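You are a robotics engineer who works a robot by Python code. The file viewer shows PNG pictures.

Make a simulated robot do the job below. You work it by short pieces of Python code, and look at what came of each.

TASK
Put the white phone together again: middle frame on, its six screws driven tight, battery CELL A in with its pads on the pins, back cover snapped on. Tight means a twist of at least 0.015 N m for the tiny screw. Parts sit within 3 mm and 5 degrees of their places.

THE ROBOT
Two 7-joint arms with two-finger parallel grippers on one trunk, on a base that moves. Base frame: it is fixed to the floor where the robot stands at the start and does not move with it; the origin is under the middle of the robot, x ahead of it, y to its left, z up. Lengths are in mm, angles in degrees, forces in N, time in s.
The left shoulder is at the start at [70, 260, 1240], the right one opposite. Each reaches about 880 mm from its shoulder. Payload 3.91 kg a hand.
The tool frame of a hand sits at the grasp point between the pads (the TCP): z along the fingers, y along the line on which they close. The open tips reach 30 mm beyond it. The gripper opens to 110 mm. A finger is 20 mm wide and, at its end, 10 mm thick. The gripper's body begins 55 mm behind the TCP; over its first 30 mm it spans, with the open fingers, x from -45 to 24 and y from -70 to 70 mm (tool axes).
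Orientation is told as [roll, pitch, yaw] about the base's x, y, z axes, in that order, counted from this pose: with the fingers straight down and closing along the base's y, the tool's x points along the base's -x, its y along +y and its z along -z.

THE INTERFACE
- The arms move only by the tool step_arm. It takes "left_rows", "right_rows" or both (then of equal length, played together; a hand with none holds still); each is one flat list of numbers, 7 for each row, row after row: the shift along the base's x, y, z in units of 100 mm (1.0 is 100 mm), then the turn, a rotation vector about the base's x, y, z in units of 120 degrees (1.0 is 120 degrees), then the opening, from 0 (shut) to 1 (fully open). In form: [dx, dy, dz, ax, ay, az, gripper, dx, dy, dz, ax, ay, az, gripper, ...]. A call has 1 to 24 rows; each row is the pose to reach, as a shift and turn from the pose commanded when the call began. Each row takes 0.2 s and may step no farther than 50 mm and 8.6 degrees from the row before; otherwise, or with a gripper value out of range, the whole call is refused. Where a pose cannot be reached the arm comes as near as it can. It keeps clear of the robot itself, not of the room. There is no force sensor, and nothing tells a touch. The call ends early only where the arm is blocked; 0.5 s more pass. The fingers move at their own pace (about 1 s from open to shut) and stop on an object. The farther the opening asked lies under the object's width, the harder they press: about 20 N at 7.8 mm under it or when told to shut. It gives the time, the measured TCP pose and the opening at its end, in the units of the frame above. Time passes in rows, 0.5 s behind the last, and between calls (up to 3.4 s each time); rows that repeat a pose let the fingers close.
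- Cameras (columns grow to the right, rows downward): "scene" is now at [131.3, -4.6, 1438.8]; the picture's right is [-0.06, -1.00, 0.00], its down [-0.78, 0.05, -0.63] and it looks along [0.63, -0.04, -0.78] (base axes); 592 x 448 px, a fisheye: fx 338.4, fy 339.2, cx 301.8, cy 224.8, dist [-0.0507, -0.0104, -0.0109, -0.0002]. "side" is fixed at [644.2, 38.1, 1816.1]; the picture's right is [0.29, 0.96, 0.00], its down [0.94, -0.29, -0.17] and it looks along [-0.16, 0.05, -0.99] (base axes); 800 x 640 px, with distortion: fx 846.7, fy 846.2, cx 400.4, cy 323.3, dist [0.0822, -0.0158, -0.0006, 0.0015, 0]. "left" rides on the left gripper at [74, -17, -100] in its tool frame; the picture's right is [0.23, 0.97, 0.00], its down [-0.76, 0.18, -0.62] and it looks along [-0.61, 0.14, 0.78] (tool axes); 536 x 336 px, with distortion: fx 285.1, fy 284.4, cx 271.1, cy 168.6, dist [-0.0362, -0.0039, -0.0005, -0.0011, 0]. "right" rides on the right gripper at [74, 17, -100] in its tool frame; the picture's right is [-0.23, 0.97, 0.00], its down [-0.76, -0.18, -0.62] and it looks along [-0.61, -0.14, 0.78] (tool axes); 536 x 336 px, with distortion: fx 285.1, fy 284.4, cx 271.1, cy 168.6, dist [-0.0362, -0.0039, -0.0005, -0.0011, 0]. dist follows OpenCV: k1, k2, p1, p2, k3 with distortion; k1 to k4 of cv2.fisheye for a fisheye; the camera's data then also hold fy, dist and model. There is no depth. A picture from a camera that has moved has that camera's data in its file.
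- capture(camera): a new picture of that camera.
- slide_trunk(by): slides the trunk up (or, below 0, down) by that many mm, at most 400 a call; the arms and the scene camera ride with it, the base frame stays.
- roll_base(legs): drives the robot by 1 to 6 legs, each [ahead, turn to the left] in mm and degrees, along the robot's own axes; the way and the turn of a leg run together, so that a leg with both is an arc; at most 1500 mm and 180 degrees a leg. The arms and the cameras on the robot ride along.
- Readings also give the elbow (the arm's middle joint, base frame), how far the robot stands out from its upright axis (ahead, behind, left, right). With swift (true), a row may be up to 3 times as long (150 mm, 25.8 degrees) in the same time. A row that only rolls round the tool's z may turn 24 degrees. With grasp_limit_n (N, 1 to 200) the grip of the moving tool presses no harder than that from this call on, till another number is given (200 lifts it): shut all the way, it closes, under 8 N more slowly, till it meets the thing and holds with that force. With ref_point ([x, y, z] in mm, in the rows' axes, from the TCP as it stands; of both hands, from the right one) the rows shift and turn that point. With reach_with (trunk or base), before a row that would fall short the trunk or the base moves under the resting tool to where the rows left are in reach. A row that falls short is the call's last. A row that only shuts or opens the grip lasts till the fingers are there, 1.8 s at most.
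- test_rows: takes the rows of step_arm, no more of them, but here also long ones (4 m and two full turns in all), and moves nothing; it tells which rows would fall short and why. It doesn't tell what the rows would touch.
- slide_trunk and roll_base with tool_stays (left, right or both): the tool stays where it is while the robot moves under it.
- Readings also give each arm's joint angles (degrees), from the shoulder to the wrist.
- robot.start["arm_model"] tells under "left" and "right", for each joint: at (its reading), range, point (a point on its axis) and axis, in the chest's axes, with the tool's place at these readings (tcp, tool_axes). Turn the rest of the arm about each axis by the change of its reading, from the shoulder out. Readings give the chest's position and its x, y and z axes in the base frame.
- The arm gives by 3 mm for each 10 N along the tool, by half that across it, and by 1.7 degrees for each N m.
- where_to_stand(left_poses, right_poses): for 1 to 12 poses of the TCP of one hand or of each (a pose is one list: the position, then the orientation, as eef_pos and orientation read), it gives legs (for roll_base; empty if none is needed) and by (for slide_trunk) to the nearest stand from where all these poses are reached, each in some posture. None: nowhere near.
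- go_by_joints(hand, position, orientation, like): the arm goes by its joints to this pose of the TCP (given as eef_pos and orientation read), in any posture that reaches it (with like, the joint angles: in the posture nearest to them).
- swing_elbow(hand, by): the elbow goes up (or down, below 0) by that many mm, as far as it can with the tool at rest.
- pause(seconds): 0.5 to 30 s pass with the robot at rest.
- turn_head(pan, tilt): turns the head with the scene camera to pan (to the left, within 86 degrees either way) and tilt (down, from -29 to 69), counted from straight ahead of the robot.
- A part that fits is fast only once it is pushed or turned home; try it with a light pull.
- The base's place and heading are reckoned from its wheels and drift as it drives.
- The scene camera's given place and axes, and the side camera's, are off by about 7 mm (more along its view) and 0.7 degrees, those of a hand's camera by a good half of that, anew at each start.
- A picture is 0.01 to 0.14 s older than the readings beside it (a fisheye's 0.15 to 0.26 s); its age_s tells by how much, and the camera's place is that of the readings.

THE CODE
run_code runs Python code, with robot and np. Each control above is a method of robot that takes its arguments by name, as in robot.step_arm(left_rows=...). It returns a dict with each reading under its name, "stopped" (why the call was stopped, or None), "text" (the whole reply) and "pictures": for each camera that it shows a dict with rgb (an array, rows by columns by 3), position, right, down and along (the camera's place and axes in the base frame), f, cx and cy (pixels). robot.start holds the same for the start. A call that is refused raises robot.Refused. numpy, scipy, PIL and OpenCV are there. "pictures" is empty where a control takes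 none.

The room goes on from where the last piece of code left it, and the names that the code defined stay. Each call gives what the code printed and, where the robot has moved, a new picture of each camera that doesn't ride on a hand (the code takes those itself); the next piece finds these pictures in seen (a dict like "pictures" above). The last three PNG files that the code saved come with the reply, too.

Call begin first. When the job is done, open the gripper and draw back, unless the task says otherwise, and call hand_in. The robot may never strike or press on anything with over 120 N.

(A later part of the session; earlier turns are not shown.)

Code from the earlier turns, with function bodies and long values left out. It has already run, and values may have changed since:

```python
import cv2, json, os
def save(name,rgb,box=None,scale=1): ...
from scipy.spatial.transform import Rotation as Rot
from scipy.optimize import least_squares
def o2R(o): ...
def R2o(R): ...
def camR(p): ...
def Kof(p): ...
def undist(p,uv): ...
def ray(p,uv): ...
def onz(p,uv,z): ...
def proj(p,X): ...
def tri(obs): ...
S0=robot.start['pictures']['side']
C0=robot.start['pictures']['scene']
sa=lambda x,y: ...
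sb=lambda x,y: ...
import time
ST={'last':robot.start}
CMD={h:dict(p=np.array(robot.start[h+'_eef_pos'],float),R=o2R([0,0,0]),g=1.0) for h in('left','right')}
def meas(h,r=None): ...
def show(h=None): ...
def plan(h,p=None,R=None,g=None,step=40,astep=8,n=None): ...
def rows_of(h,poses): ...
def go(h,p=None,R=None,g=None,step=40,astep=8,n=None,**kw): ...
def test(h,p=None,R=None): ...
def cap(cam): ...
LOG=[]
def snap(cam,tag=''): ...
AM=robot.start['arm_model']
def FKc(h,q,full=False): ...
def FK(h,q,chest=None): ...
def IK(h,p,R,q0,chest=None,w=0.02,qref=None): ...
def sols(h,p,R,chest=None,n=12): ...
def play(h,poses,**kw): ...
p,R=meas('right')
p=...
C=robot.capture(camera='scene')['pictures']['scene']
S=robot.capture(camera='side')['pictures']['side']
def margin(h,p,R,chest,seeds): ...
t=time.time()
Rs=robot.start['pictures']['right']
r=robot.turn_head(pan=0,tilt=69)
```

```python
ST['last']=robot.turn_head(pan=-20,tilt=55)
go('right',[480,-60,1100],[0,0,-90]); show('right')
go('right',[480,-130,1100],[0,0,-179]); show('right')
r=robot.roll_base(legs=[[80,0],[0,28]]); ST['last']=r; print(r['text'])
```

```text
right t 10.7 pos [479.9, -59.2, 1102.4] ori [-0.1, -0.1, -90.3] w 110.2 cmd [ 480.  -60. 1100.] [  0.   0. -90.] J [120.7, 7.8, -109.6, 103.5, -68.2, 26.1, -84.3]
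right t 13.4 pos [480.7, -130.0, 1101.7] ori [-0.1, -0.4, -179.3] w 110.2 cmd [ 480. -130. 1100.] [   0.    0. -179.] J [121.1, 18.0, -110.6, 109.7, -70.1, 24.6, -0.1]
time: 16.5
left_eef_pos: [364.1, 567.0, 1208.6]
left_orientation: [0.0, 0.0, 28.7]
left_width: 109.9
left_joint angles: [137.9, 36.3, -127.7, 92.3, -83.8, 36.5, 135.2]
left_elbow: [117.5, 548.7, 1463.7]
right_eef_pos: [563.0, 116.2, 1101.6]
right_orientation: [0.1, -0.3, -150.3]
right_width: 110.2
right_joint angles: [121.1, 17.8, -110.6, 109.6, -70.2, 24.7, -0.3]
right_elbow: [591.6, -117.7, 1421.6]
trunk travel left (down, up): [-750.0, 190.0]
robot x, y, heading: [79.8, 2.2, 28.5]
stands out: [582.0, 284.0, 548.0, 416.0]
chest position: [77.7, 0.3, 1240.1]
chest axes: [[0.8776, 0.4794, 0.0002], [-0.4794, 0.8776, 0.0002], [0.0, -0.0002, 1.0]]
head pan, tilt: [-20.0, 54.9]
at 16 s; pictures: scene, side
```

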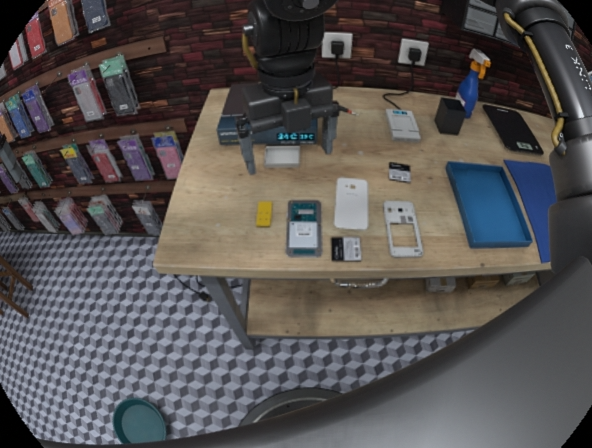

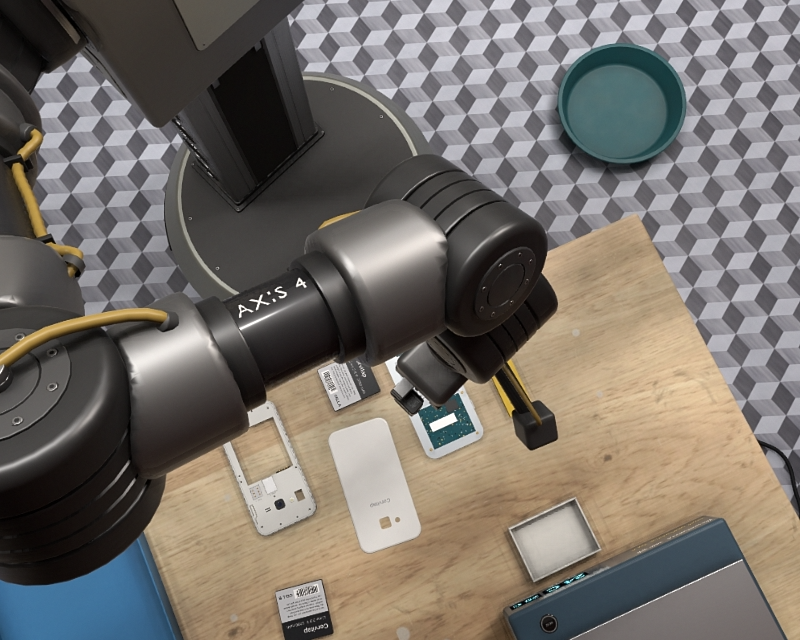

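```python
def sync(h):
    p,R=meas(h); CMD[h].update(p=p,R=R)
def FK(h,q,chest=None):
    r=ST['last']
    if chest is None: c=np.array(r['chest position']);A=np.array(r['chest axes']).T
    else: c=np.array(chest[:3],float);A=Rot.from_euler('z',chest[3] if len(chest)>3 else 0,degrees=True).as_matrix()
    p,R=FKc(h,q); return A@p+c,A@R
sync('left');sync('right')
ok=go('right',[570,100,1060]); show('right')
CAL=[]
for pos,o in [([575,100,990],[0,0,186]),([575,100,950],[0,0,186]),([590,170,960],[0,0,186]),([575,100,960],[0,0,230]),([575,100,960],[0,0,276]),([560,20,960],[0,0,276]),([600,-90,960],[0,0,276]),([600,-100,960],[0,0,230]),([600,-100,950],[0,0,186]),([600,-100,960],[0,0,140]),([600,-100,960],[0,0,96]),([590,0,960],[0,0,96]),([580,100,960],[0,0,96]),([580,100,960],[0,0,140]),([600,10,970],[0,0,186])]:
    if not go('right',pos,o): break
    p=snap('right'); CAL.append(p['id']); print(p['id'],(p['tp']-p['cp']),(R2o(p['tR'])-R2o(p['cR'])),p['J'],ST['last']['chest position'])
save('a.png',LOG[CAL[1]]['rgb'],None,2.3);save('b.png',LOG[CAL[8]]['rgb'],None,2.3)
```

```text
right t 17.5 pos [569.8, 102.0, 1060.5] ori [0.1, -0.3, -150.3] w 110.2 cmd [ 570.  100. 1060.] [   0.1   -0.3 -150.3] J [116.8, 20.0, -112.5, 112.0, -68.8, 18.9, -0.5]
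3 [-1.7 -0.8  0. ] [-0.1 -0.1  0. ] [108.4, 20.0, -115.1, 111.2, -66.5, 9.5, 22.1] [79.8, -0.1, 1239.7]
4 [-1.5 -1.1 -0.9] [ 0.  -0.1  0. ] [103.5, 19.3, -116.7, 109.0, -64.9, 5.1, 20.5] [78.9, 0.4, 1238.7]
5 [-0.4  0.3 -1. ] [ 0.  -0.2  0. ] [103.0, 9.9, -115.3, 93.6, -66.1, 11.5, 15.9] [79.9, -1.5, 1238.6]
6 [-0.5  0.6 -1.2] [-0.1  0.2 -0.1] [106.9, 18.0, -120.6, 110.0, -61.0, 6.7, -21.8] [79.3, -0.7, 1240.5]
7 [0.1 2.1 0.4] [0. 0. 0.] [109.6, 16.6, -124.7, 110.2, -56.8, 8.2, -67.1] [79.3, -0.2, 1240.4]
8 [-2.8  2.1  1.5] [ 0.   0.1 -0.2] [110.6, 27.2, -125.0, 124.9, -59.1, 1.3, -64.7] [78.4, -0.6, 1238.7]
9 [1.6 2.  0.4] [-0.1  0.1 -0.2] [112.1, 47.7, -126.9, 126.6, -65.1, 0.2, -83.0] [78.5, -0.3, 1241.0]
10 [-0.5  0.1 -1.2] [ 0.   0.2 -0.4] [111.7, 49.9, -126.2, 128.0, -66.2, -0.6, -37.5] [79.8, -0.4, 1241.2]
11 [ 0.1  1.2 -1.8] [-0.1  0.  -0.3] [109.3, 50.0, -125.5, 127.3, -66.2, -2.2, 6.0] [79.8, -0.1, 1241.1]
12 [ 0.   1.  -0.9] [-0.3  0.1 -0.3] [109.9, 50.5, -123.9, 128.3, -67.8, -1.3, 52.7] [79.1, 0.6, 1241.2]
13 [-0.7  1.4 -0.9] [-0.1  0.  -0.1] [110.8, 50.2, -124.4, 128.2, -67.7, -0.6, 96.7] [78.6, 0.6, 1237.6]
14 [ 0.4  4.6 -2.5] [0.  0.1 0. ] [106.8, 33.7, -119.7, 120.5, -65.8, 2.1, 106.2] [79.7, -0.5, 1239.6]
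15 [ 1.4  1.6 -3. ] [0.  0.1 0. ] [104.0, 19.2, -116.3, 107.9, -65.6, 6.2, 109.5] [79.6, 0.2, 1241.1]
16 [-0.1  0.9  0.2] [-0.1  0.1  0.1] [106.9, 18.4, -119.9, 109.1, -61.9, 7.6, 67.0] [78.6, -0.2, 1238.4]
17 [ 2.2  1.8 -1.2] [-0.3  0.1  0.1] [112.2, 31.1, -126.6, 118.5, -59.4, 5.4, 15.4] [79.7, -1.6, 1240.3]
at 38 s; pictures: scene, side, a.png, b.png
```

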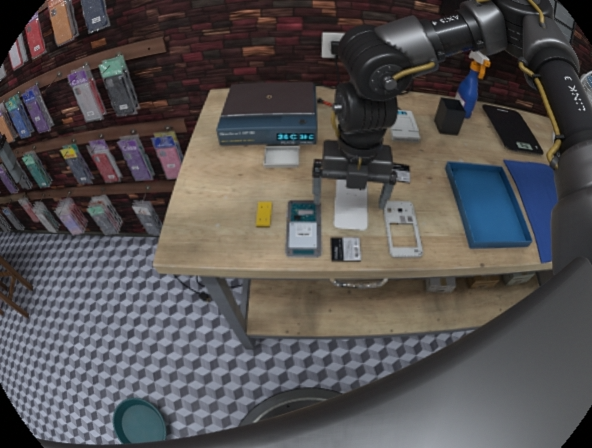

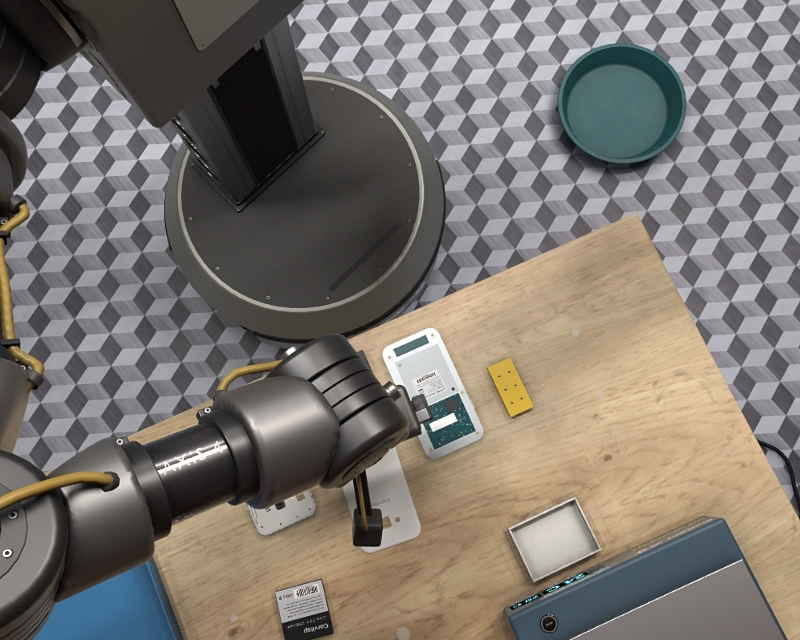

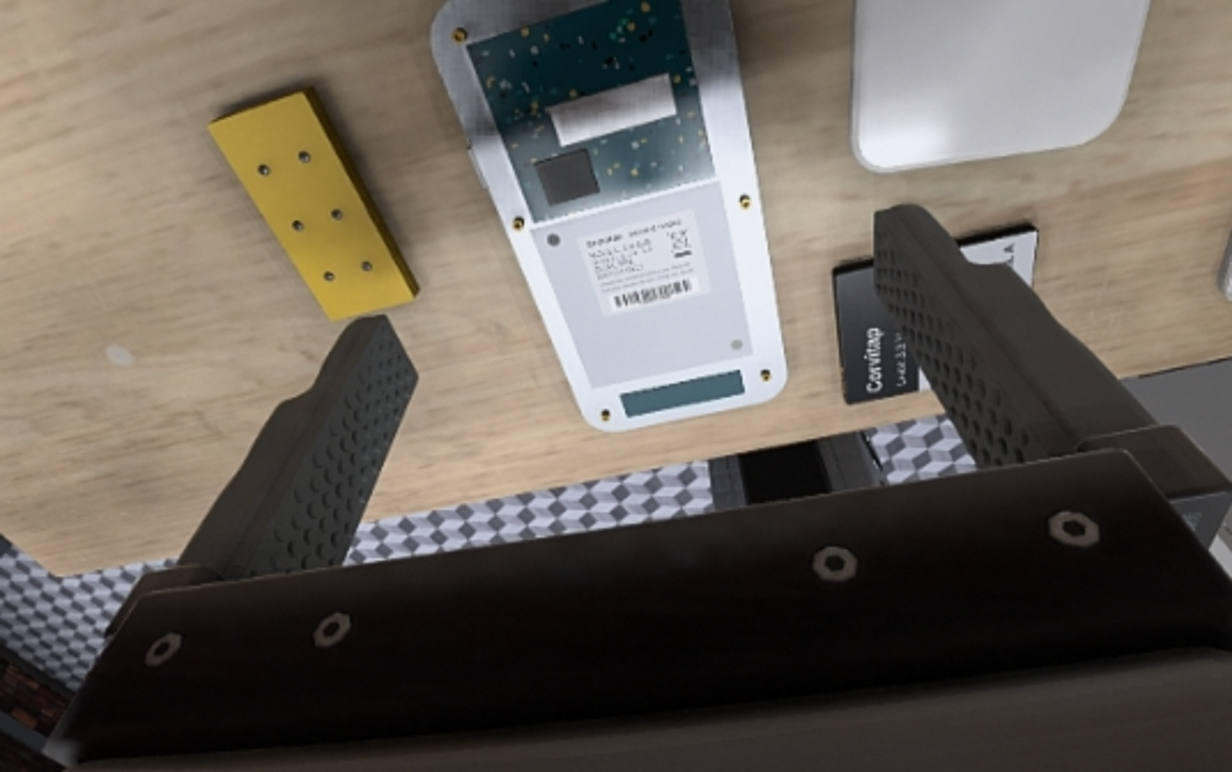

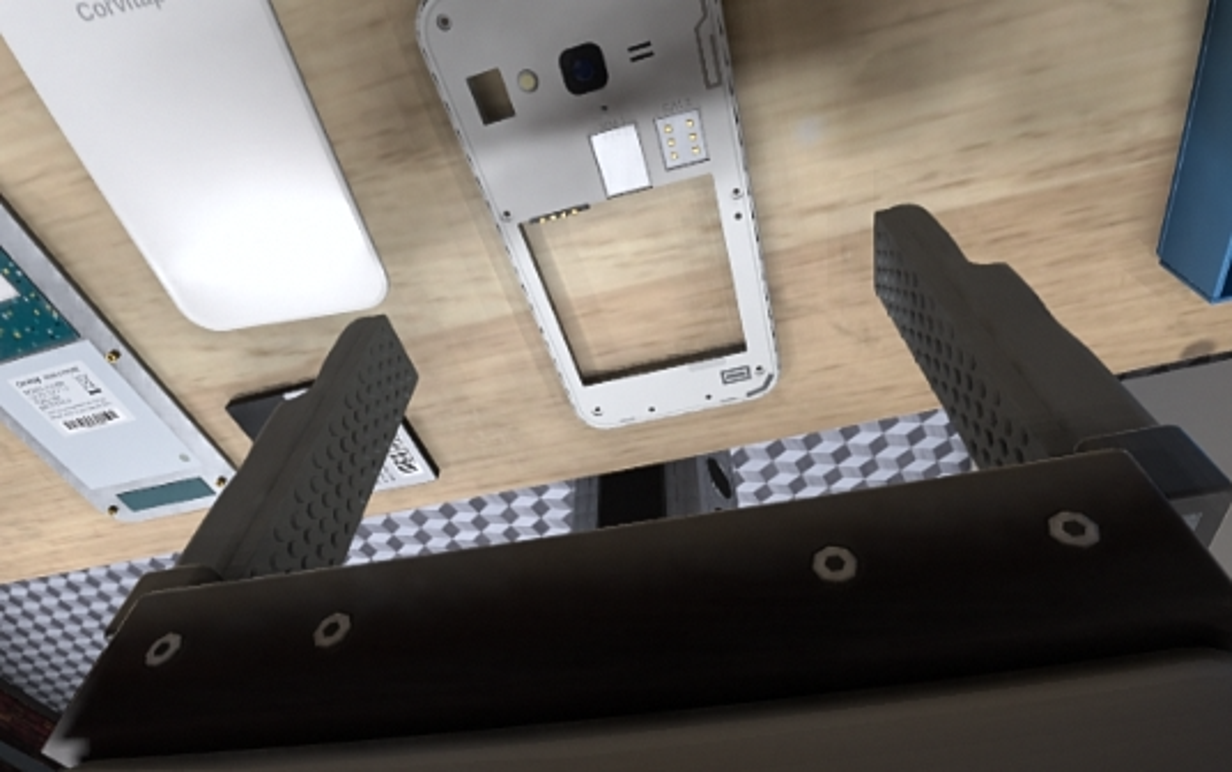

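```python
def gmask(cam,w=110):
    m=np.full((336,536),255,np.uint8)
    if cam=='right':
        polys=[[(0,772),(20,720),(95,620),(130,560),(175,550),(265,395),(305,380),(345,310),(392,303),(430,375),(358,552),(1075,445),(1232,430),(1232,772)],
               [(862,200),(925,195),(975,255),(1015,255),(1155,415),(1232,430),(1232,500),(970,480),(862,295)]]
        for P in polys: cv2.fillPoly(m,[np.round(np.array(P)/2.3).astype(np.int32)],0)
    else:
        polys=[[(0,672),(0,375),(45,322),(88,320),(195,205),(240,200),(275,153),(330,160),(332,245),(262,365),(755,448),(705,315),(735,253),(775,258),(805,320),(835,325),(925,470),(950,480),(1030,615),(1072,640),(1072,672)]]
        for P in polys: cv2.fillPoly(m,[np.round(np.array(P)/2).astype(np.int32)],0)
    return m
GM={c:gmask(c) for c in('left','right')}
def ortho(p,x0,x1,y0,y1,z,res=0.5,mask=True,img=None):
    # picture as seen from the robot: up = +x, left = +y
    xs=np.arange(x1,x0,-res);ys=np.arange(y1,y0,-res)
    X,Y=np.meshgrid(xs,ys,indexing='ij');P=np.stack([X,Y,np.full_like(X,z)],-1).reshape(-1,3)
    uv=fproj(p,P).reshape(len(xs),len(ys),2).astype(np.float32)
    im=cv2.remap(p['rgb'] if img is None else img,uv[...,0],uv[...,1],cv2.INTER_CUBIC)
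    m0=GM[p['cam']] if (mask and p.get('cam') in GM) else np.full(p['rgb'].shape[:2],255,np.uint8)
    m=cv2.remap(m0,uv[...,0],uv[...,1],cv2.INTER_NEAREST)
    return im,m
def cproj(p,Xc):
    z=np.maximum(Xc[:,2],1e-3);x=Xc[:,0]/z;y=Xc[:,1]/z;r2=x*x+y*y;d=p['dist']
    if p['model']=='fisheye':
        r=np.sqrt(r2)+1e-12;th=np.arctan(r);s=th*(1+d[0]*th**2+d[1]*th**4+d[2]*th**6+d[3]*th**8)/r;xd=x*s;yd=y*s
    else:
        s=1+d[0]*r2+d[1]*r2*r2
        xd=x*s+2*d[2]*x*y+d[3]*(r2+2*x*x);yd=y*s+d[2]*(r2+2*y*y)+2*d[3]*x*y
        bad=(r2>2.5)|(Xc[:,2]<1);xd=np.where(bad,-9,xd)
    return np.c_[p['f']*xd+p['cx'],p['fy']*yd+p['cy']]
def fproj(p,X):
    X=np.asarray(X,float)
    uv=cproj(p,(X.reshape(-1,3)-np.array(p['position']))@camR(p)); return uv[0] if X.ndim==1 else uv
for i in CAL[:6]:
    p=LOG[i]; print(i,p['tR'].T@(p['position']-p['tp']),(p['tR'].T@camR(p)).T.ravel().round(3),p['age_s'])
BOX=(470,780,-220,300)
sift=cv2.SIFT_create(contrastThreshold=0.015)
def feats(p,z=884):
    im,m=ortho(p,*BOX,z,0.6);g=cv2.cvtColor(im,cv2.COLOR_RGB2GRAY)
    m=cv2.erode(m,np.ones((9,9),np.uint8))
    k,d=sift.detectAndCompute(g,m)
    P=np.array([[BOX[1]-(q.pt[1]-.25)*0.6,BOX[3]-(q.pt[0]-.25)*0.6,z] for q in k]); return P,fproj(p,P),d
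FE={i:feats(LOG[i]) for i in CAL}
print([len(FE[i][0]) for i in CAL])
ims=[ortho(LOG[i],*BOX,884,0.8) for i in CAL]
acc=sum(a.astype(float)*(m[...,None]>0) for a,m in ims)/np.maximum(1,sum((m[...,None]>0).astype(float) for a,m in ims))
save('a.png',acc,None,2)
```

```text
3 [ 73.75  17.85 -99.46] [-0.23  0.97  0.   -0.76 -0.18 -0.62 -0.61 -0.14  0.78] 0.041
4 [  75.29   16.68 -100.73] [-0.23  0.97  0.   -0.76 -0.18 -0.62 -0.61 -0.14  0.78] 0.022
5 [  72.13   17.37 -100.55] [-0.23  0.97  0.   -0.76 -0.18 -0.62 -0.61 -0.14  0.78] 0.054
6 [ 72.8   16.47 -99.98] [-0.23  0.97 -0.   -0.76 -0.18 -0.62 -0.61 -0.14  0.78] 0.05
7 [ 72.43  15.96 -99.6 ] [-0.23  0.97  0.   -0.76 -0.18 -0.62 -0.61 -0.14  0.78] 0.03
8 [ 73.76  16.72 -99.27] [-0.23  0.97 -0.   -0.76 -0.18 -0.62 -0.61 -0.14  0.78] 0.045
[996, 671, 674, 879, 754, 774, 1025, 962, 1008, 1121, 942, 785, 655, 761, 1149]
at 38 s; pictures: a.png
```

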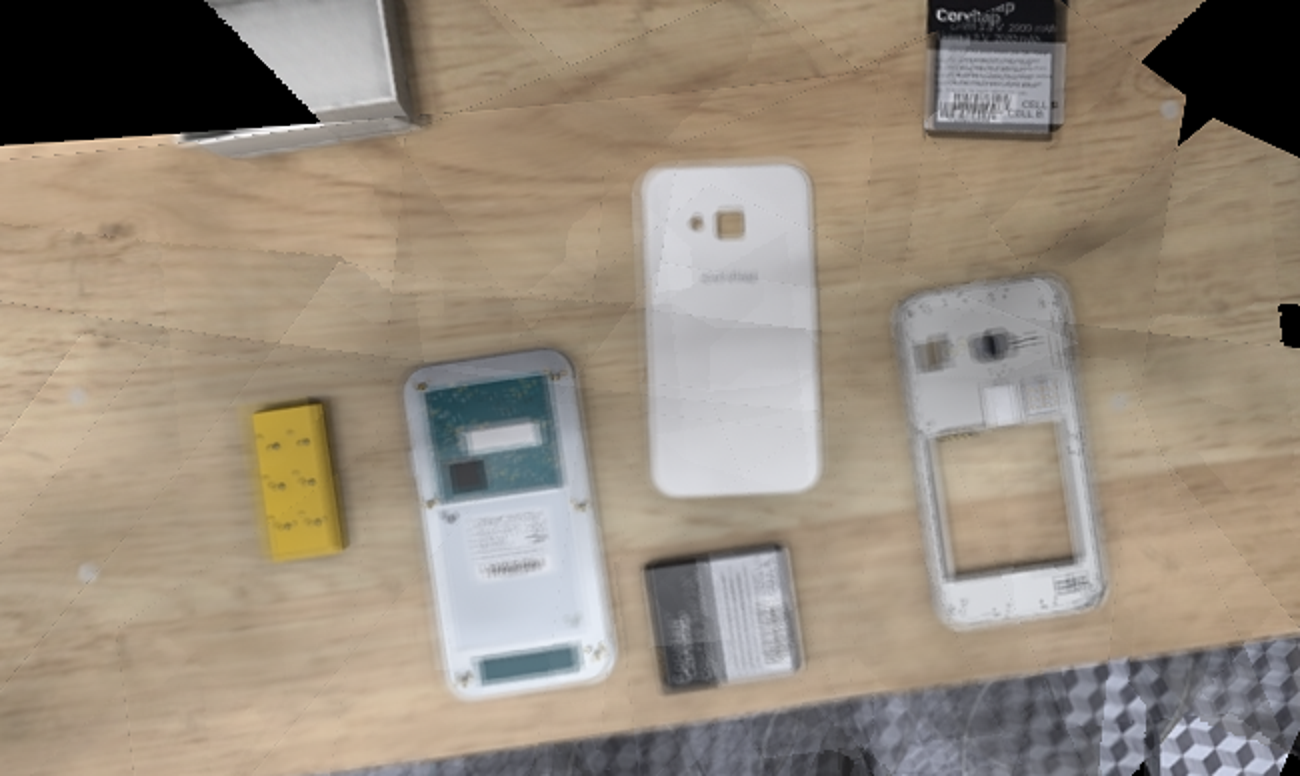

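```python
def Rt(yaw,tx=0,ty=0):
    # fingers down with this yaw, then tilted about base x and y
    return Rot.from_rotvec(np.radians([tx,ty,0])).as_matrix()@o2R([0,0,yaw])
def testok(h,poses):
    t=robot.test_rows(**{h+'_rows':rows_of(h,poses[:24])})['text']; return t
for pos,R in [([600,10,990],Rt(186,0,-30)),([560,100,970],Rt(186,0,-30)),([580,120,960],Rt(186,25,-15)),([580,100,960],Rt(250,28,-10)),([590,-90,960],Rt(250,28,-10)),([590,-100,970],Rt(186,0,-30)),([590,-100,970],Rt(140,-15,-20)),([570,20,970],Rt(120,-12,-20)),([570,60,970],Rt(186,0,12)),([580,30,1000],Rt(186))]:
    t=testok('right',plan('right',pos,R))
    if 'every row' not in t: print('skip',pos,t[:200]); continue
    if not go('right',pos,R): break
    p=snap('right'); CAL.append(p['id']); print(p['id'],(p['tp']-p['cp']),np.degrees(Rot.from_matrix(p['tR']@p['cR'].T).as_rotvec()),p['J'])
for i in CAL:
    if i not in FE: FE[i]=feats(LOG[i])
def match(a,b,tol=14):
    Pa,ua,da=a;Pb,ub,db=b
    D=np.linalg.norm(Pa[:,None,:2]-Pb[None,:,:2],axis=2)
    dd=np.sqrt(np.maximum(0,(da**2).sum(1)[:,None]+(db**2).sum(1)[None]-2*da@db.T)); dd2=np.where(D<tol,dd,1e4)
    j=dd2.argmin(1);s=np.sort(dd,1);out=[]
    for i in range(len(Pa)):
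        if dd2[i,j[i]]<230 and dd2[:,j[i]].argmin()==i and dd2[i,j[i]]<=s[i,0] and s[i,0]<0.85*s[i,1]: out.append((i,j[i]))
    return out
def tracks(ids):
    par={}
    def f(x):
        while par.setdefault(x,x)!=x: x=par[x]
        return x
    for a in ids:
        for b in ids:
            if a<b:
                for i,j in match(FE[a],FE[b]): par[f((a,i))]=f((b,j))
    T={}
    for x in list(par): T.setdefault(f(x),[]).append(x)
    out=[t for t in T.values() if len(t)>=3 and len(set(a for a,_ in t))==len(t)]
    return out
TR=tracks(CAL); print(len(TR),sum(len(t) for t in TR),{i:sum(any(a==i for a,_ in t) for t in TR) for i in CAL})
save('a.png',LOG[CAL[16]]['rgb'],None,2.3)
```

```text
18 [ 0.   1.4 -1.2] [ 0.06 -0.07 -0.19] [114.7, 14.8, -130.8, 135.4, -73.8, -23.6, 49.0]
19 [ 1.2  1.6 -1.1] [ 0.06 -0.07  0.01] [112.9, -1.7, -129.0, 124.8, -71.1, -16.7, 54.8]
20 [-0.6  0.8  1. ] [-0.02  0.03  0.24] [105.7, 26.1, -123.3, 125.5, -46.5, -28.9, 23.0]
21 [ 0.9  0.4 -0.4] [ 0.25 -0.09  0.05] [105.9, 33.3, -125.2, 126.6, -38.6, -25.0, -49.1]
22 [-0.4 -1.4  4.3] [ 0.28 -0.01 -0.1 ] [106.2, 73.3, -122.7, 138.1, -45.4, -18.4, -76.3]
skip [590, -100, 970] right hand would fall short: row 4, 5, 6, 7, 8, 9 (row 4: joint 3, 4 at its end (1 is at the shoulder); short by 2.0 mm and 5.0 degrees; the last pose is in reach with the trunk moved by 50.0 mm; with
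skip [590, -100, 970] right hand would fall short: row 5, 6, 7, 8, 9, 10, 11, 12, 13 (row 5: joint 3, 4 at its end (1 is at the shoulder); short by 3.0 mm and 8.0 degrees; another posture of the arm reaches the last pose; 
skip [570, 20, 970] right hand would fall short: row 5, 6, 7, 8, 9 (row 5: joint 3, 4 at its end (1 is at the shoulder); short by 4.0 mm and 4.0 degrees; another posture of the arm reaches the last pose; with reach_with 
23 [-1.3 -1.5 -1.4] [-0.27  0.04 -0.28] [106.2, 26.9, -118.5, 110.2, -61.5, 17.8, 14.9]
24 [-1.   0.4 -0.4] [-0.1  -0.01 -0.2 ] [112.9, 29.0, -119.8, 121.2, -64.6, 8.1, 21.5]
1066 4725 {3: 327, 4: 216, 5: 208, 6: 263, 7: 211, 8: 120, 9: 136, 10: 201, 11: 204, 12: 212, 13: 136, 14: 140, 15: 162, 16: 241, 17: 300, 18: 241, 19: 200, 20: 169, 21: 165, 22: 175, 23: 311, 24: 387}
at 50 s; pictures: scene, side, a.png
```

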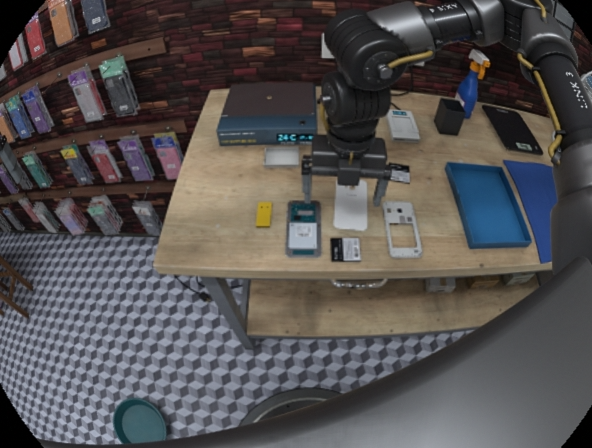

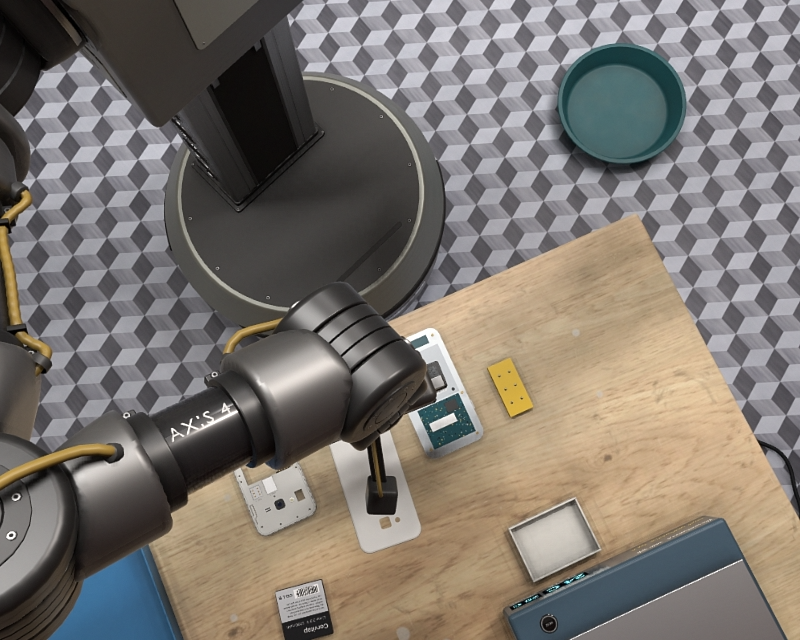

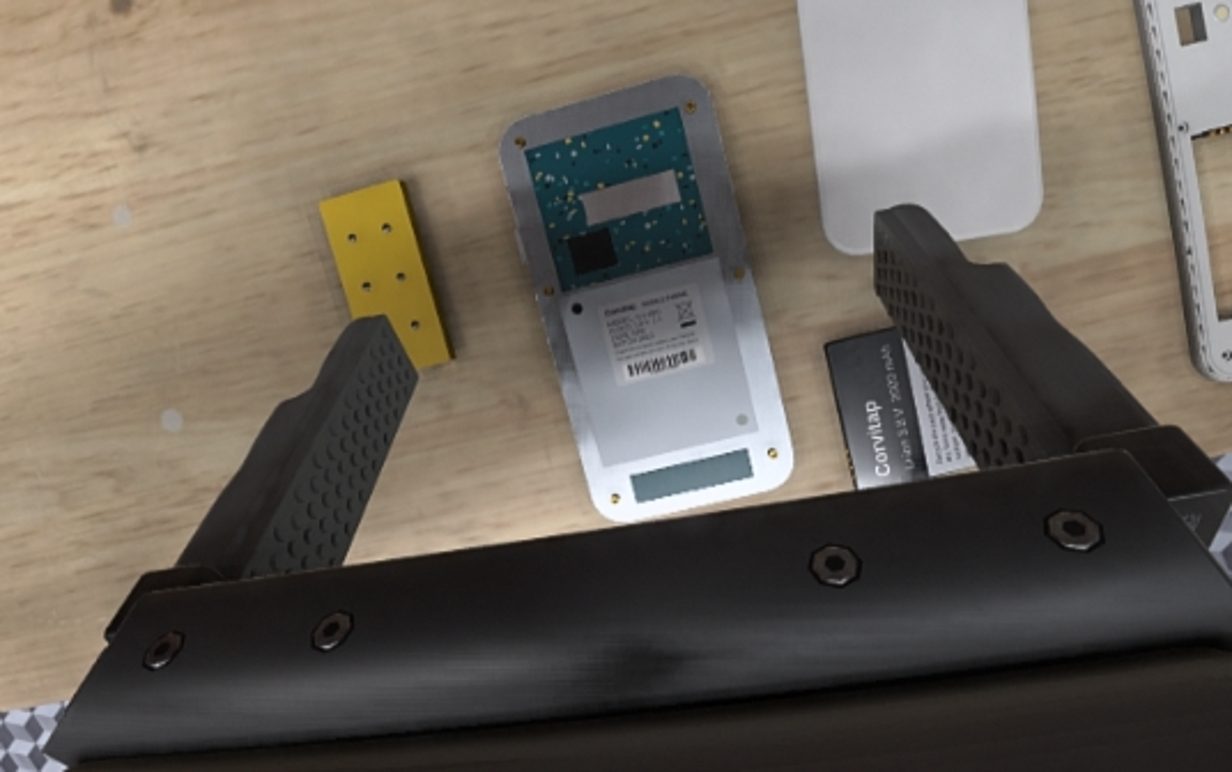

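```python
from scipy.sparse import lil_matrix
def nomHE(cam):
    s=1 if cam=='right' else -1
    Rm=Rot.from_matrix([LOG[i]['tR'].T@camR(LOG[i]) for i in range(len(LOG)) if LOG[i]['cam']==cam]).mean().as_matrix()
    return np.array([74,17.*s,-100]),Rm
NOM={'right':nomHE('right')}
def toolprior(p):
    # mean of the two independent readings (tool reading, camera reading)
    t0,Rn=NOM[p['cam']]; R2=camR(p)@Rn.T; R=Rot.from_matrix([R2,p['tR']]).mean().as_matrix()
    return (p['tp']+np.array(p['position'])-R@t0)/2,R
def rv(R): return np.degrees(Rot.from_matrix(R).as_rotvec())
def Rv(v): return Rot.from_rotvec(np.radians(v)).as_matrix()
def BA(ids,TRk,cam='right',iters=3):
    t0,Rn=NOM[cam]; idx={i:k for k,i in enumerate(ids)}; n=len(ids)
    pri=[toolprior(LOG[i]) for i in ids]
    X=[];T=[]
    for t in TRk:
        x,res=tri([(LOG[a],FE[a][1][j]) for a,j in t])
        if 860<x[2]<915: X.append(x);T.append(t)
    X=np.array(X); oc=np.array([idx[a] for t in T for a,j in t]);op=np.array([k for k,t in enumerate(T) for _ in t]);uv=np.array([FE[a][1][j] for t in T for a,j in t])
    he=np.zeros(6);cp=np.zeros((n,6));P0=LOG[ids[0]];w=np.ones(len(oc))
    def cams(he,cp):
        Rs=np.array([Rv(cp[k,3:])@pri[k][1] for k in range(n)]);ps=np.array([pri[k][0]+cp[k,:3] for k in range(n)])
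        return ps+Rs@(t0+he[:3]),Rs@(Rv(he[3:])@Rn)
    def res(he,cp,X):
        c,R=cams(he,cp); return cproj(P0,np.einsum('ni,nij->nj',X[op]-c[oc],R[oc]))-uv
    import scipy.sparse as sp, scipy.sparse.linalg as spl
    m=len(oc);N=6+6*n+3*len(X)
    for it in range(14):
        r=res(he,cp,X);e=np.linalg.norm(r,axis=1)
        sc=max(0.35,3*0.6**it); w=1/np.sqrt(1+(e/sc)**2)**2/0.3
        rows=[];cols=[];vals=[];ar=np.arange(m)
        def add(J,c):
            for a in range(2): rows.append(2*ar+a);cols.append(c);vals.append(J[:,a]*w)
        for k in range(6):
            d=np.zeros(6);d[k]=1e-3
            add((res(he+d,cp,X)-r)/1e-3,np.full(m,k)); add((res(he,cp+d,X)-r)/1e-3,6+6*oc+k)
        for k in range(3):
            d=np.zeros(3);d[k]=1e-3; add((res(he,cp,X+d)-r)/1e-3,6+6*n+3*op+k)
        J=sp.csr_matrix((np.concatenate(vals),(np.concatenate(rows),np.concatenate(cols))),shape=(2*m,N))
        pw=np.r_[[1/4]*3,[1/.5]*3,np.tile([1/.7]*3+[1/.12]*3,n),np.tile([1e-3,1e-3,1/50],len(X))]**2
        cur=np.r_[he,cp.ravel(),(X*[0,0,1]-[0,0,885]).ravel()]
        dx=spl.spsolve((J.T@J+sp.diags(pw)).tocsc(),-J.T@(r*w[:,None]).ravel()-pw*cur)
        he=he+dx[:6];cp=cp+dx[6:6+6*n].reshape(n,6);X=X+dx[6+6*n:].reshape(-1,3)
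    e=np.linalg.norm(res(he,cp,X),axis=1); print('median px',np.median(e),'frac<1',(e<1).mean())
    c,R=cams(he,cp)
    good=np.array([e[op==k].max()<1.0 for k in range(len(X))])
    return he,cp,X,T,good,c,R,pri
he,cp,X,T,good,c,Rc,pri=BA(CAL,TR)
print('he',he)
for k,i in enumerate(CAL):
    p=LOG[i]; print(i,'true-read',cp[k],' true-cmd',pri[k][0]+cp[k,:3]-p['cp'],rv(Rv(cp[k,3:])@pri[k][1]@p['cR'].T))
print(np.histogram(X[good,2],bins=np.arange(876,900,0.5))[0])
```

```text
median px 0.12234722094031214 frac<1 0.8981363828886065
he [ 1.34  1.15 -1.83  0.31  0.33  0.08]
3 true-read [ 0.35 -0.06 -0.29  0.02 -0.01 -0.  ]  true-cmd [-1.46 -1.26 -0.54] [ 0.13  0.13 -0.02]
4 true-read [ 0.46  0.71 -0.01  0.08 -0.   -0.05]  true-cmd [-0.41 -0.15 -0.54] [ 0.1   0.1  -0.02]
5 true-read [-0.45 -0.02  0.27  0.02  0.09  0.04]  true-cmd [-1.75  0.09 -0.45] [0.08 0.28 0.  ]
6 true-read [-0.13  0.25 -0.4   0.01  0.04 -0.06]  true-cmd [-1.15  0.52 -1.64] [ 0.21 -0.06 -0.11]
7 true-read [ 0.16 -0.52  0.12  0.01 -0.04 -0.08]  true-cmd [-0.2   0.77  0.31] [ 0.03 -0.01 -0.08]
8 true-read [-0.69 -0.12 -0.4   0.01  0.04 -0.05]  true-cmd [-3.59  1.86  0.72] [ 0.12  0.04 -0.22]
9 true-read [ 0.7   0.09  0.49  0.05 -0.04  0.01]  true-cmd [3.52 1.94 1.94] [ 0.13  0.05 -0.16]
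10 true-read [ 0.28  0.7   0.78 -0.02 -0.   -0.02]  true-cmd [0.15 0.36 0.05] [ 0.19 -0.1  -0.34]
11 true-read [-0.41 -0.51  0.08  0.02  0.    0.19]  true-cmd [-0.28  0.66 -1.11] [ 0.14  0.01 -0.1 ]
12 true-read [-0.41 -0.04 -0.04 -0.    0.01  0.08]  true-cmd [-1.52  0.86 -0.93] [ 0.19 -0.24 -0.13]
13 true-read [ 0.56 -0.19  0.58 -0.01 -0.02 -0.03]  true-cmd [-0.45  0.72  0.05] [ 0.02 -0.13 -0.11]
14 true-read [ 0.33 -0.41  0.48  0.03 -0.01  0.11]  true-cmd [ 0.7   3.85 -1.82] [-0.06 -0.01  0.05]
15 true-read [-0.14  0.06 -0.47 -0.02 -0.02  0.  ]  true-cmd [ 0.54  2.34 -3.11] [-0.08 -0.03  0.02]
16 true-read [-0.39 -0.1  -0.5  -0.02  0.08  0.01]  true-cmd [-1.54  0.96 -0.03] [-0.04  0.02  0.04]
17 true-read [-0.54 -0.52  0.07  0.    0.   -0.05]  true-cmd [ 1.19  1.01 -0.16] [ 0.32 -0.01 -0.  ]
18 true-read [ 0.27 -0.2   0.28  0.05 -0.05  0.02]  true-cmd [ 0.12  1.03 -0.32] [ 0.12 -0.11 -0.16]
19 true-read [ 0.32 -0.31 -0.29 -0.07 -0.07 -0.12]  true-cmd [ 1.64  0.4  -1.34] [-0.07 -0.11 -0.22]
20 true-read [-0.07 -0.59 -0.45  0.02 -0.07 -0.06]  true-cmd [-1.08  0.    0.75] [-0.   -0.07  0.17]
21 true-read [-0.13  0.28 -0.08  0.01 -0.03  0.05]  true-cmd [0.21 1.16 0.11] [ 0.25 -0.08  0.07]
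22 true-read [ 0.22  0.64 -0.73  0.01  0.02 -0.03]  true-cmd [-0.29 -0.98  3.31] [ 0.33  0.02 -0.14]
23 true-read [0.32 0.72 0.42 0.02 0.04 0.01]  true-cmd [-1.16 -0.37 -0.29] [-0.29  0.03 -0.23]
24 true-read [-0.62  0.12  0.41 -0.05  0.07 -0.04]  true-cmd [-1.64 -0.01  0.06] [-0.14  0.01 -0.2 ]
[  0   0   0   0   0   0   2   1   8  35 175 152  42  10   6   7  54  52  52  93  58  11   2   1   0   2   1   0   0   0   0   0   0   0   0   0   0
   0   0   0   0   0   0   0   0   0   0]
at 50 s; pictures: none, as the robot has not moved
```

```python
HE={'right':(NOM['right'][0]+he[:3],Rv(he[3:])@NOM['right'][1])}
def withpose(p,c,R):
    q=dict(p);q['position']=np.array(c);q['right'],q['down'],q['along']=R[:,0],R[:,1],R[:,2]
    if p['cam'] in HE:
        t,Rh=HE[p['cam']]; q['R']=R@Rh.T; q['p']=q['position']-q['R']@t
    return q
V={i:withpose(LOG[i],c[k],Rc[k]) for k,i in enumerate(CAL)}
MAP=dict(X=X[good],D=[np.array([FE[a][2][j] for a,j in t]) for t,g in zip(T,good) if g])
tb=MAP['X'][np.abs(MAP['X'][:,2]-881.5)<1]
co=np.linalg.lstsq(np.c_[np.ones(len(tb)),tb[:,0]-600,tb[:,1]],tb[:,2],rcond=None)[0];print(co[0],co[1:]*1000,len(tb))
def stack(ids,box,z,res=0.15,pw=4):
    acc=0;W=0;ctr=np.array([(box[0]+box[1])/2,(box[2]+box[3])/2,z])
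    for i in ids:
        v=V[i] if not isinstance(i,dict) else i
        im,m=ortho(v,*box,z,res); d=v['position']-ctr; w=(d[2]/np.linalg.norm(d))**2*(150/np.linalg.norm(d))**pw
        m=cv2.GaussianBlur(cv2.erode(m,np.ones((9,9),np.uint8)).astype(np.float32)/255,(0,0),2)[...,None]*w
        acc=acc+im*m;W=W+m
    return np.clip(acc/np.maximum(W,1e-9),0,255).astype(np.uint8)
def grid(im,box,res,step=10):
    im=np.ascontiguousarray(im).copy()
    for x in np.arange(np.ceil(box[0]/step)*step,box[1],step):
        r=int(round((box[1]-x)/res));cv2.line(im,(0,r),(8,r),(255,0,0),1);cv2.putText(im,'%g'%x,(10,r+4),0,.4,(255,0,0),1)
    for y in np.arange(np.ceil(box[2]/step)*step,box[3],step):
        cc=int(round((box[3]-y)/res));cv2.line(im,(cc,0),(cc,8),(255,0,0),1);cv2.putText(im,'%g'%y,(cc-10,20),0,.4,(255,0,0),1)
    return im
for nm,b in [('phone',(510,640,62,128)),('frame',(535,665,-135,-68)),('cover',(590,715,-25,35)),('bat',(512,558,-18,38)),('yel',(568,622,168,192))]:
    s=MAP['X'];s=s[(s[:,0]>b[0])&(s[:,0]<b[1])&(s[:,1]>b[2])&(s[:,1]<b[3])]; print(nm,len(s),np.percentile(s[:,2],[10,30,50,70,90]))
b=(495,655,45,210); save('a.png',grid(stack(CAL,b,885,0.16),b,0.16))
b=(520,680,-155,-45); save('b.png',grid(stack(CAL,b,886,0.16),b,0.16))
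```

```text
881.418113168397 [1.   0.87] 404
phone 134 [884.26 884.41 884.67 885.1  885.38]
frame 76 [881.23 885.11 886.   886.33 886.49]
cover 4 [882.38 882.71 882.99 883.21 883.21]
bat 88 [885.42 885.73 885.8  885.86 886.01]
yel 2 [888.6  888.7  888.79 888.89 888.98]
at 50 s; pictures: a.png, b.png
```

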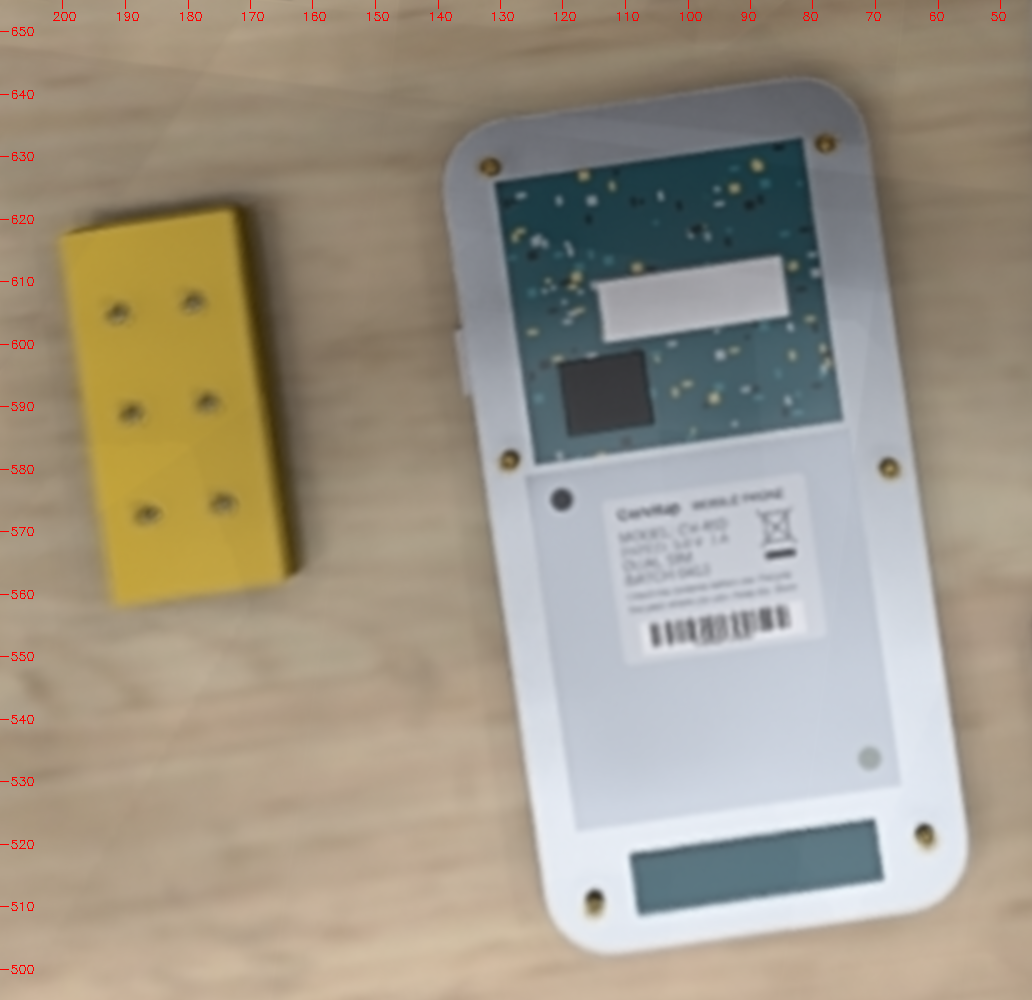

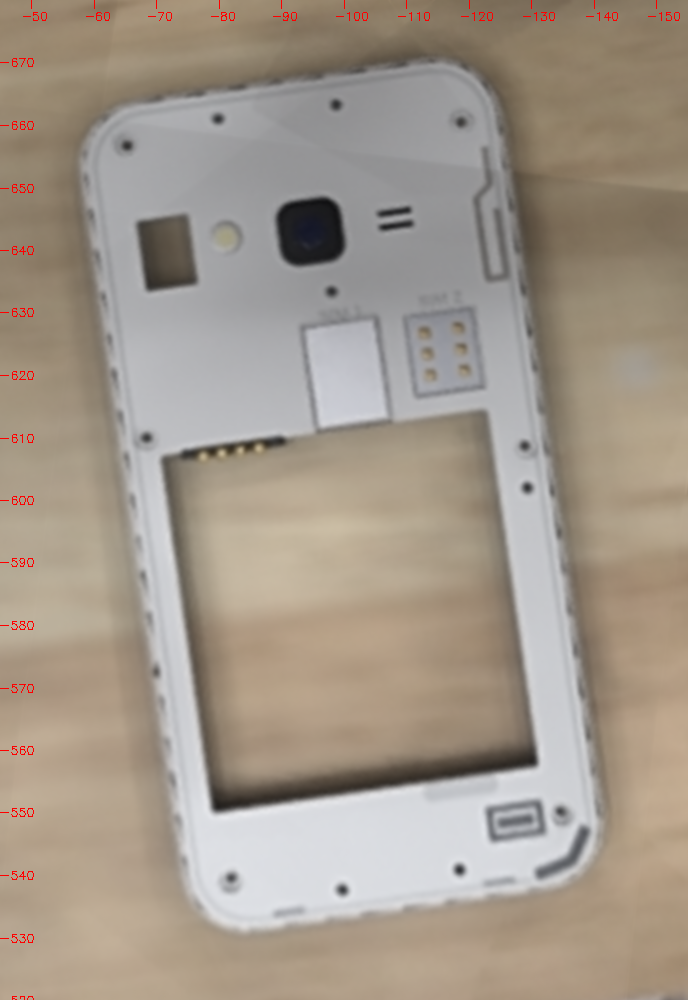

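```python
ZT=881.42
def rect(c,ang,L,W):
    u=np.array([np.cos(np.radians(ang)),np.sin(np.radians(ang))]);v=np.array([-u[1],u[0]])
    return dict(c=np.array(c,float),u=u,v=v,L=L,W=W)
def inside(r,P,m=0):
    d=P[:,:2]-r['c']; return (np.abs(d@r['u'])<r['L']/2+m)&(np.abs(d@r['v'])<r['W']/2+m)
OBJ=dict(phone=rect((572.2,97.1),8,132,68),frame=rect((600.7,-99.7),8,132,68),cover=rect((648,7),2,134,70),bat=rect((533,10),8,52,58),yel=rect((590,182),8,60,29),batB=rect((760,-100),0,70,60),tin=rect((760,190),8,80,110))
def buildmap(views,excl):
    Xs=[];Ds=[]
    for v in views:
        P,uv,d=feats(v,ZT); k=np.ones(len(P),bool)
        for o in excl: k&=~inside(o,P,6)
        k&=(P[:,0]>497-0.113*P[:,1]+4)&(np.linalg.norm(P-v['position'],axis=1)<330)
        Xs.append(P[k]);Ds.append(d[k])
    return np.vstack(Xs),np.vstack(Ds)
sift=cv2.SIFT_create(contrastThreshold=0.008)
TX,TD=buildmap(V.values(),OBJ.values()); print(len(TX))
from scipy.spatial import cKDTree
TT=cKDTree(TX[:,:2])
OFF=dict(t=np.zeros(3),R=np.eye(3))   # map = OFF(readings)
def prior(p):
    tp,tR=toolprior(p); tp=OFF['R']@tp+OFF['t'];tR=OFF['R']@tR
    t,Rh=HE[p['cam']]; return tp,tR,withpose(p,tp+tR@t,tR@Rh)
def loc(p,tol=6,verbose=True,sp=0.7,sr=0.12):
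    tp,tR,v=prior(p); t,Rh=HE[p['cam']]
    P,uv,d=feats(v,ZT); Xs=[];U=[]
    for k,nb in enumerate(TT.query_ball_point(P[:,:2],tol)):
        if not nb: continue
        dd=np.linalg.norm(TD[nb]-d[k],axis=1); j=dd.argmin()
        if dd[j]<220:
            q=TX[nb][(dd<260)&(np.linalg.norm(TX[nb]-TX[nb[j]],axis=1)<0.8)]
            Xs.append(q.mean(0));U.append(uv[k])
    Xs=np.array(Xs).reshape(-1,3);U=np.array(U).reshape(-1,2);x=np.zeros(6)
    def r(x):
        R=Rv(x[3:])@tR; return cproj(p,(Xs-(tp+x[:3]+R@t))@(R@Rh))-U
    pw=np.r_[[1/sp]*3,[1/sr]*3]**2
    H=np.diag(pw);e=np.zeros(0)
    if len(Xs)>5:
      for it in range(14):
        r0=r(x);e=np.linalg.norm(r0,axis=1);sc=max(.4,8*.6**it);w=np.repeat(1/(1+(e/sc)**2)/0.3,2)
        J=np.array([(r(x+1e-3*np.eye(6)[k])-r0).ravel()/1e-3 for k in range(6)]).T*w[:,None]
        H=J.T@J+np.diag(pw); x=x+np.linalg.solve(H,-J.T@(r0.ravel()*w)-pw*x)
    R=Rv(x[3:])@tR; v=withpose(p,tp+x[:3]+R@t,R@Rh); v['sd']=np.sqrt(np.diag(np.linalg.inv(H)));v['n']=int((e<.7).sum());v['dx']=x
    if verbose: print('loc',p['id'],'p',v['p'],'o',R2o(v['R']),'n',v['n'],'/',len(e),'sd',v['sd'][:3],'vs read',x[:3])
    V[p['id']]=v; return v
def look(h,**k): return loc(snap(h),**k)
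def wait(s=0.5): ST['last']=robot.pause(seconds=s)
go('right',[600,-180,960],[0,0,188],g=0.75); print(CMD['right']['p'])
look('right')
for i in range(3): wait(0.5); look('right')
```

```text
18019
[ 600. -180.  960.]
loc 25 p [ 599.78 -176.36  958.8 ] o [   0.13   -0.08 -171.98] n 195 / 283 sd [0.11 0.07 0.1 ] vs read [ 0.06 -0.12  0.02]
loc 26 p [ 599.77 -176.47  958.84] o [   0.11   -0.08 -172.  ] n 200 / 290 sd [0.09 0.06 0.09] vs read [0.09 0.01 0.1 ]
loc 27 p [ 599.72 -176.51  958.96] o [   0.11   -0.02 -171.99] n 218 / 314 sd [0.1  0.06 0.09] vs read [ 0.1  -0.08  0.22]
loc 28 p [ 599.67 -176.46  958.91] o [   0.12   -0.02 -171.98] n 219 / 308 sd [0.1  0.06 0.09] vs read [ 0.05 -0.03  0.12]
at 54 s; pictures: scene, side
```

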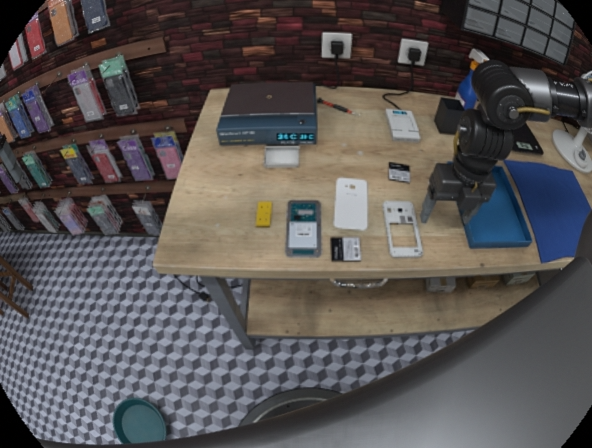

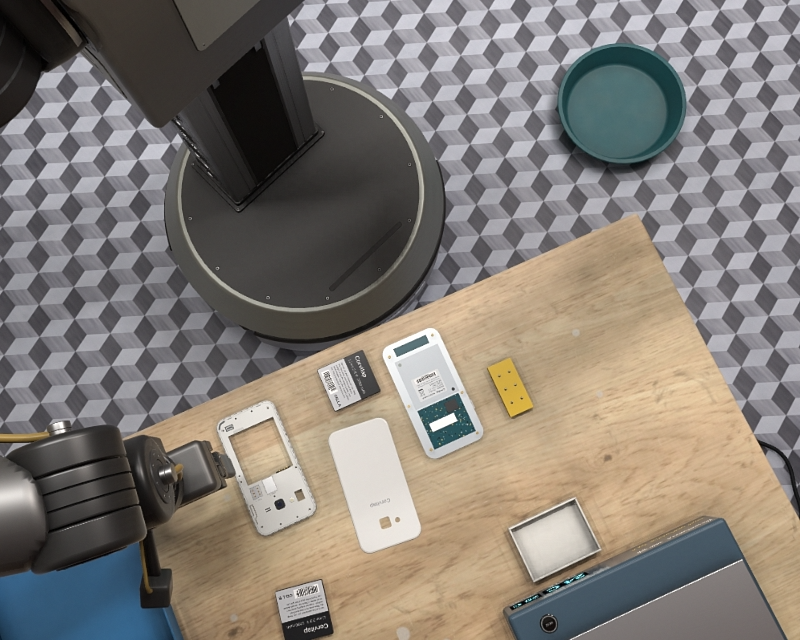

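```python
go('right',[609,-98.5,960],[0,0,188]); go('right',[609,-98.5,935])
v=look('right'); p0=v['p'];c0=CMD['right']['p'].copy()
for d in [(0,.5,0),(0,.5,0),(0,1,0),(0,1,0),(0,-1,0),(0,-1,0),(0,-1,0),(0,-1,0),(1,0,0),(1,0,0),(-1,0,0),(-1,0,0),(-1,0,0),(0,0,-1),(0,0,-1),(0,0,-1),(0,0,1),(0,0,1),(0,0,1)]:
    go('right',CMD['right']['p']+d); v=look('right',verbose=False); print(CMD['right']['p']-c0,v['p']-p0,R2o(v['R']),v['n'],ST['last']['time'])
```

```text
loc 29 p [607.65 -96.99 936.47] o [   0.1     0.01 -172.01] n 139 / 176 sd [0.06 0.06 0.06] vs read [-0.01 -0.1  -0.67]
[0.  0.5 0. ] [ 0.08  0.03 -0.06] [   0.15    0.04 -171.98] 107 56.6
[0. 1. 0.] [ 0.28  0.09 -0.34] [   0.12   -0.   -172.01] 129 56.9
[0. 2. 0.] [ 0.43  1.19 -0.45] [   0.15    0.01 -171.97] 121 57.4
[0. 3. 0.] [ 0.4   2.19 -0.52] [   0.13    0.03 -171.98] 127 57.9
[0. 2. 0.] [-0.35  1.6  -0.84] [   0.14   -0.03 -171.97] 130 58.4
[0. 1. 0.] [0.05 0.08 0.14] [   0.16    0.03 -171.96] 132 59.1
[0. 0. 0.] [ 0.7  -1.15 -0.04] [   0.17    0.03 -171.92] 133 59.7
[ 0. -1.  0.] [ 0.79 -2.12 -0.41] [   0.14    0.04 -171.99] 118 60.1
[ 1. -1.  0.] [ 2.19 -2.13 -0.53] [   0.15    0.01 -171.97] 136 60.7
[ 2. -1.  0.] [ 2.9  -1.99 -0.77] [   0.12    0.01 -172.  ] 123 61.2
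[ 1. -1.  0.] [ 1.95 -1.9  -1.04] [   0.12    0.01 -172.01] 118 61.6
[ 0. -1.  0.] [ 0.79 -2.09 -0.1 ] [   0.15    0.04 -171.98] 131 62.2
[-1. -1.  0.] [-0.16 -2.16 -0.27] [   0.13    0.03 -172.  ] 118 62.7
[-1. -1. -1.] [ 0.07 -2.21 -1.28] [   0.14    0.03 -171.98] 111 63.1
[-1. -1. -2.] [ 0.33 -1.97 -3.52] [   0.14    0.03 -171.95] 123 63.6
[-1. -1. -3.] [ 0.44 -1.93 -4.63] [   0.14    0.03 -171.98] 113 64.2
[-1. -1. -2.] [-0.38 -2.02 -3.83] [   0.15    0.06 -171.97] 106 64.6
[-1. -1. -1.] [-0.27 -1.97 -2.93] [   0.13    0.07 -171.99] 121 65.1
[-1. -1.  0.] [-0.17 -2.   -2.  ] [   0.13    0.06 -171.98] 146 65.6
at 66 s; pictures: scene, side
```

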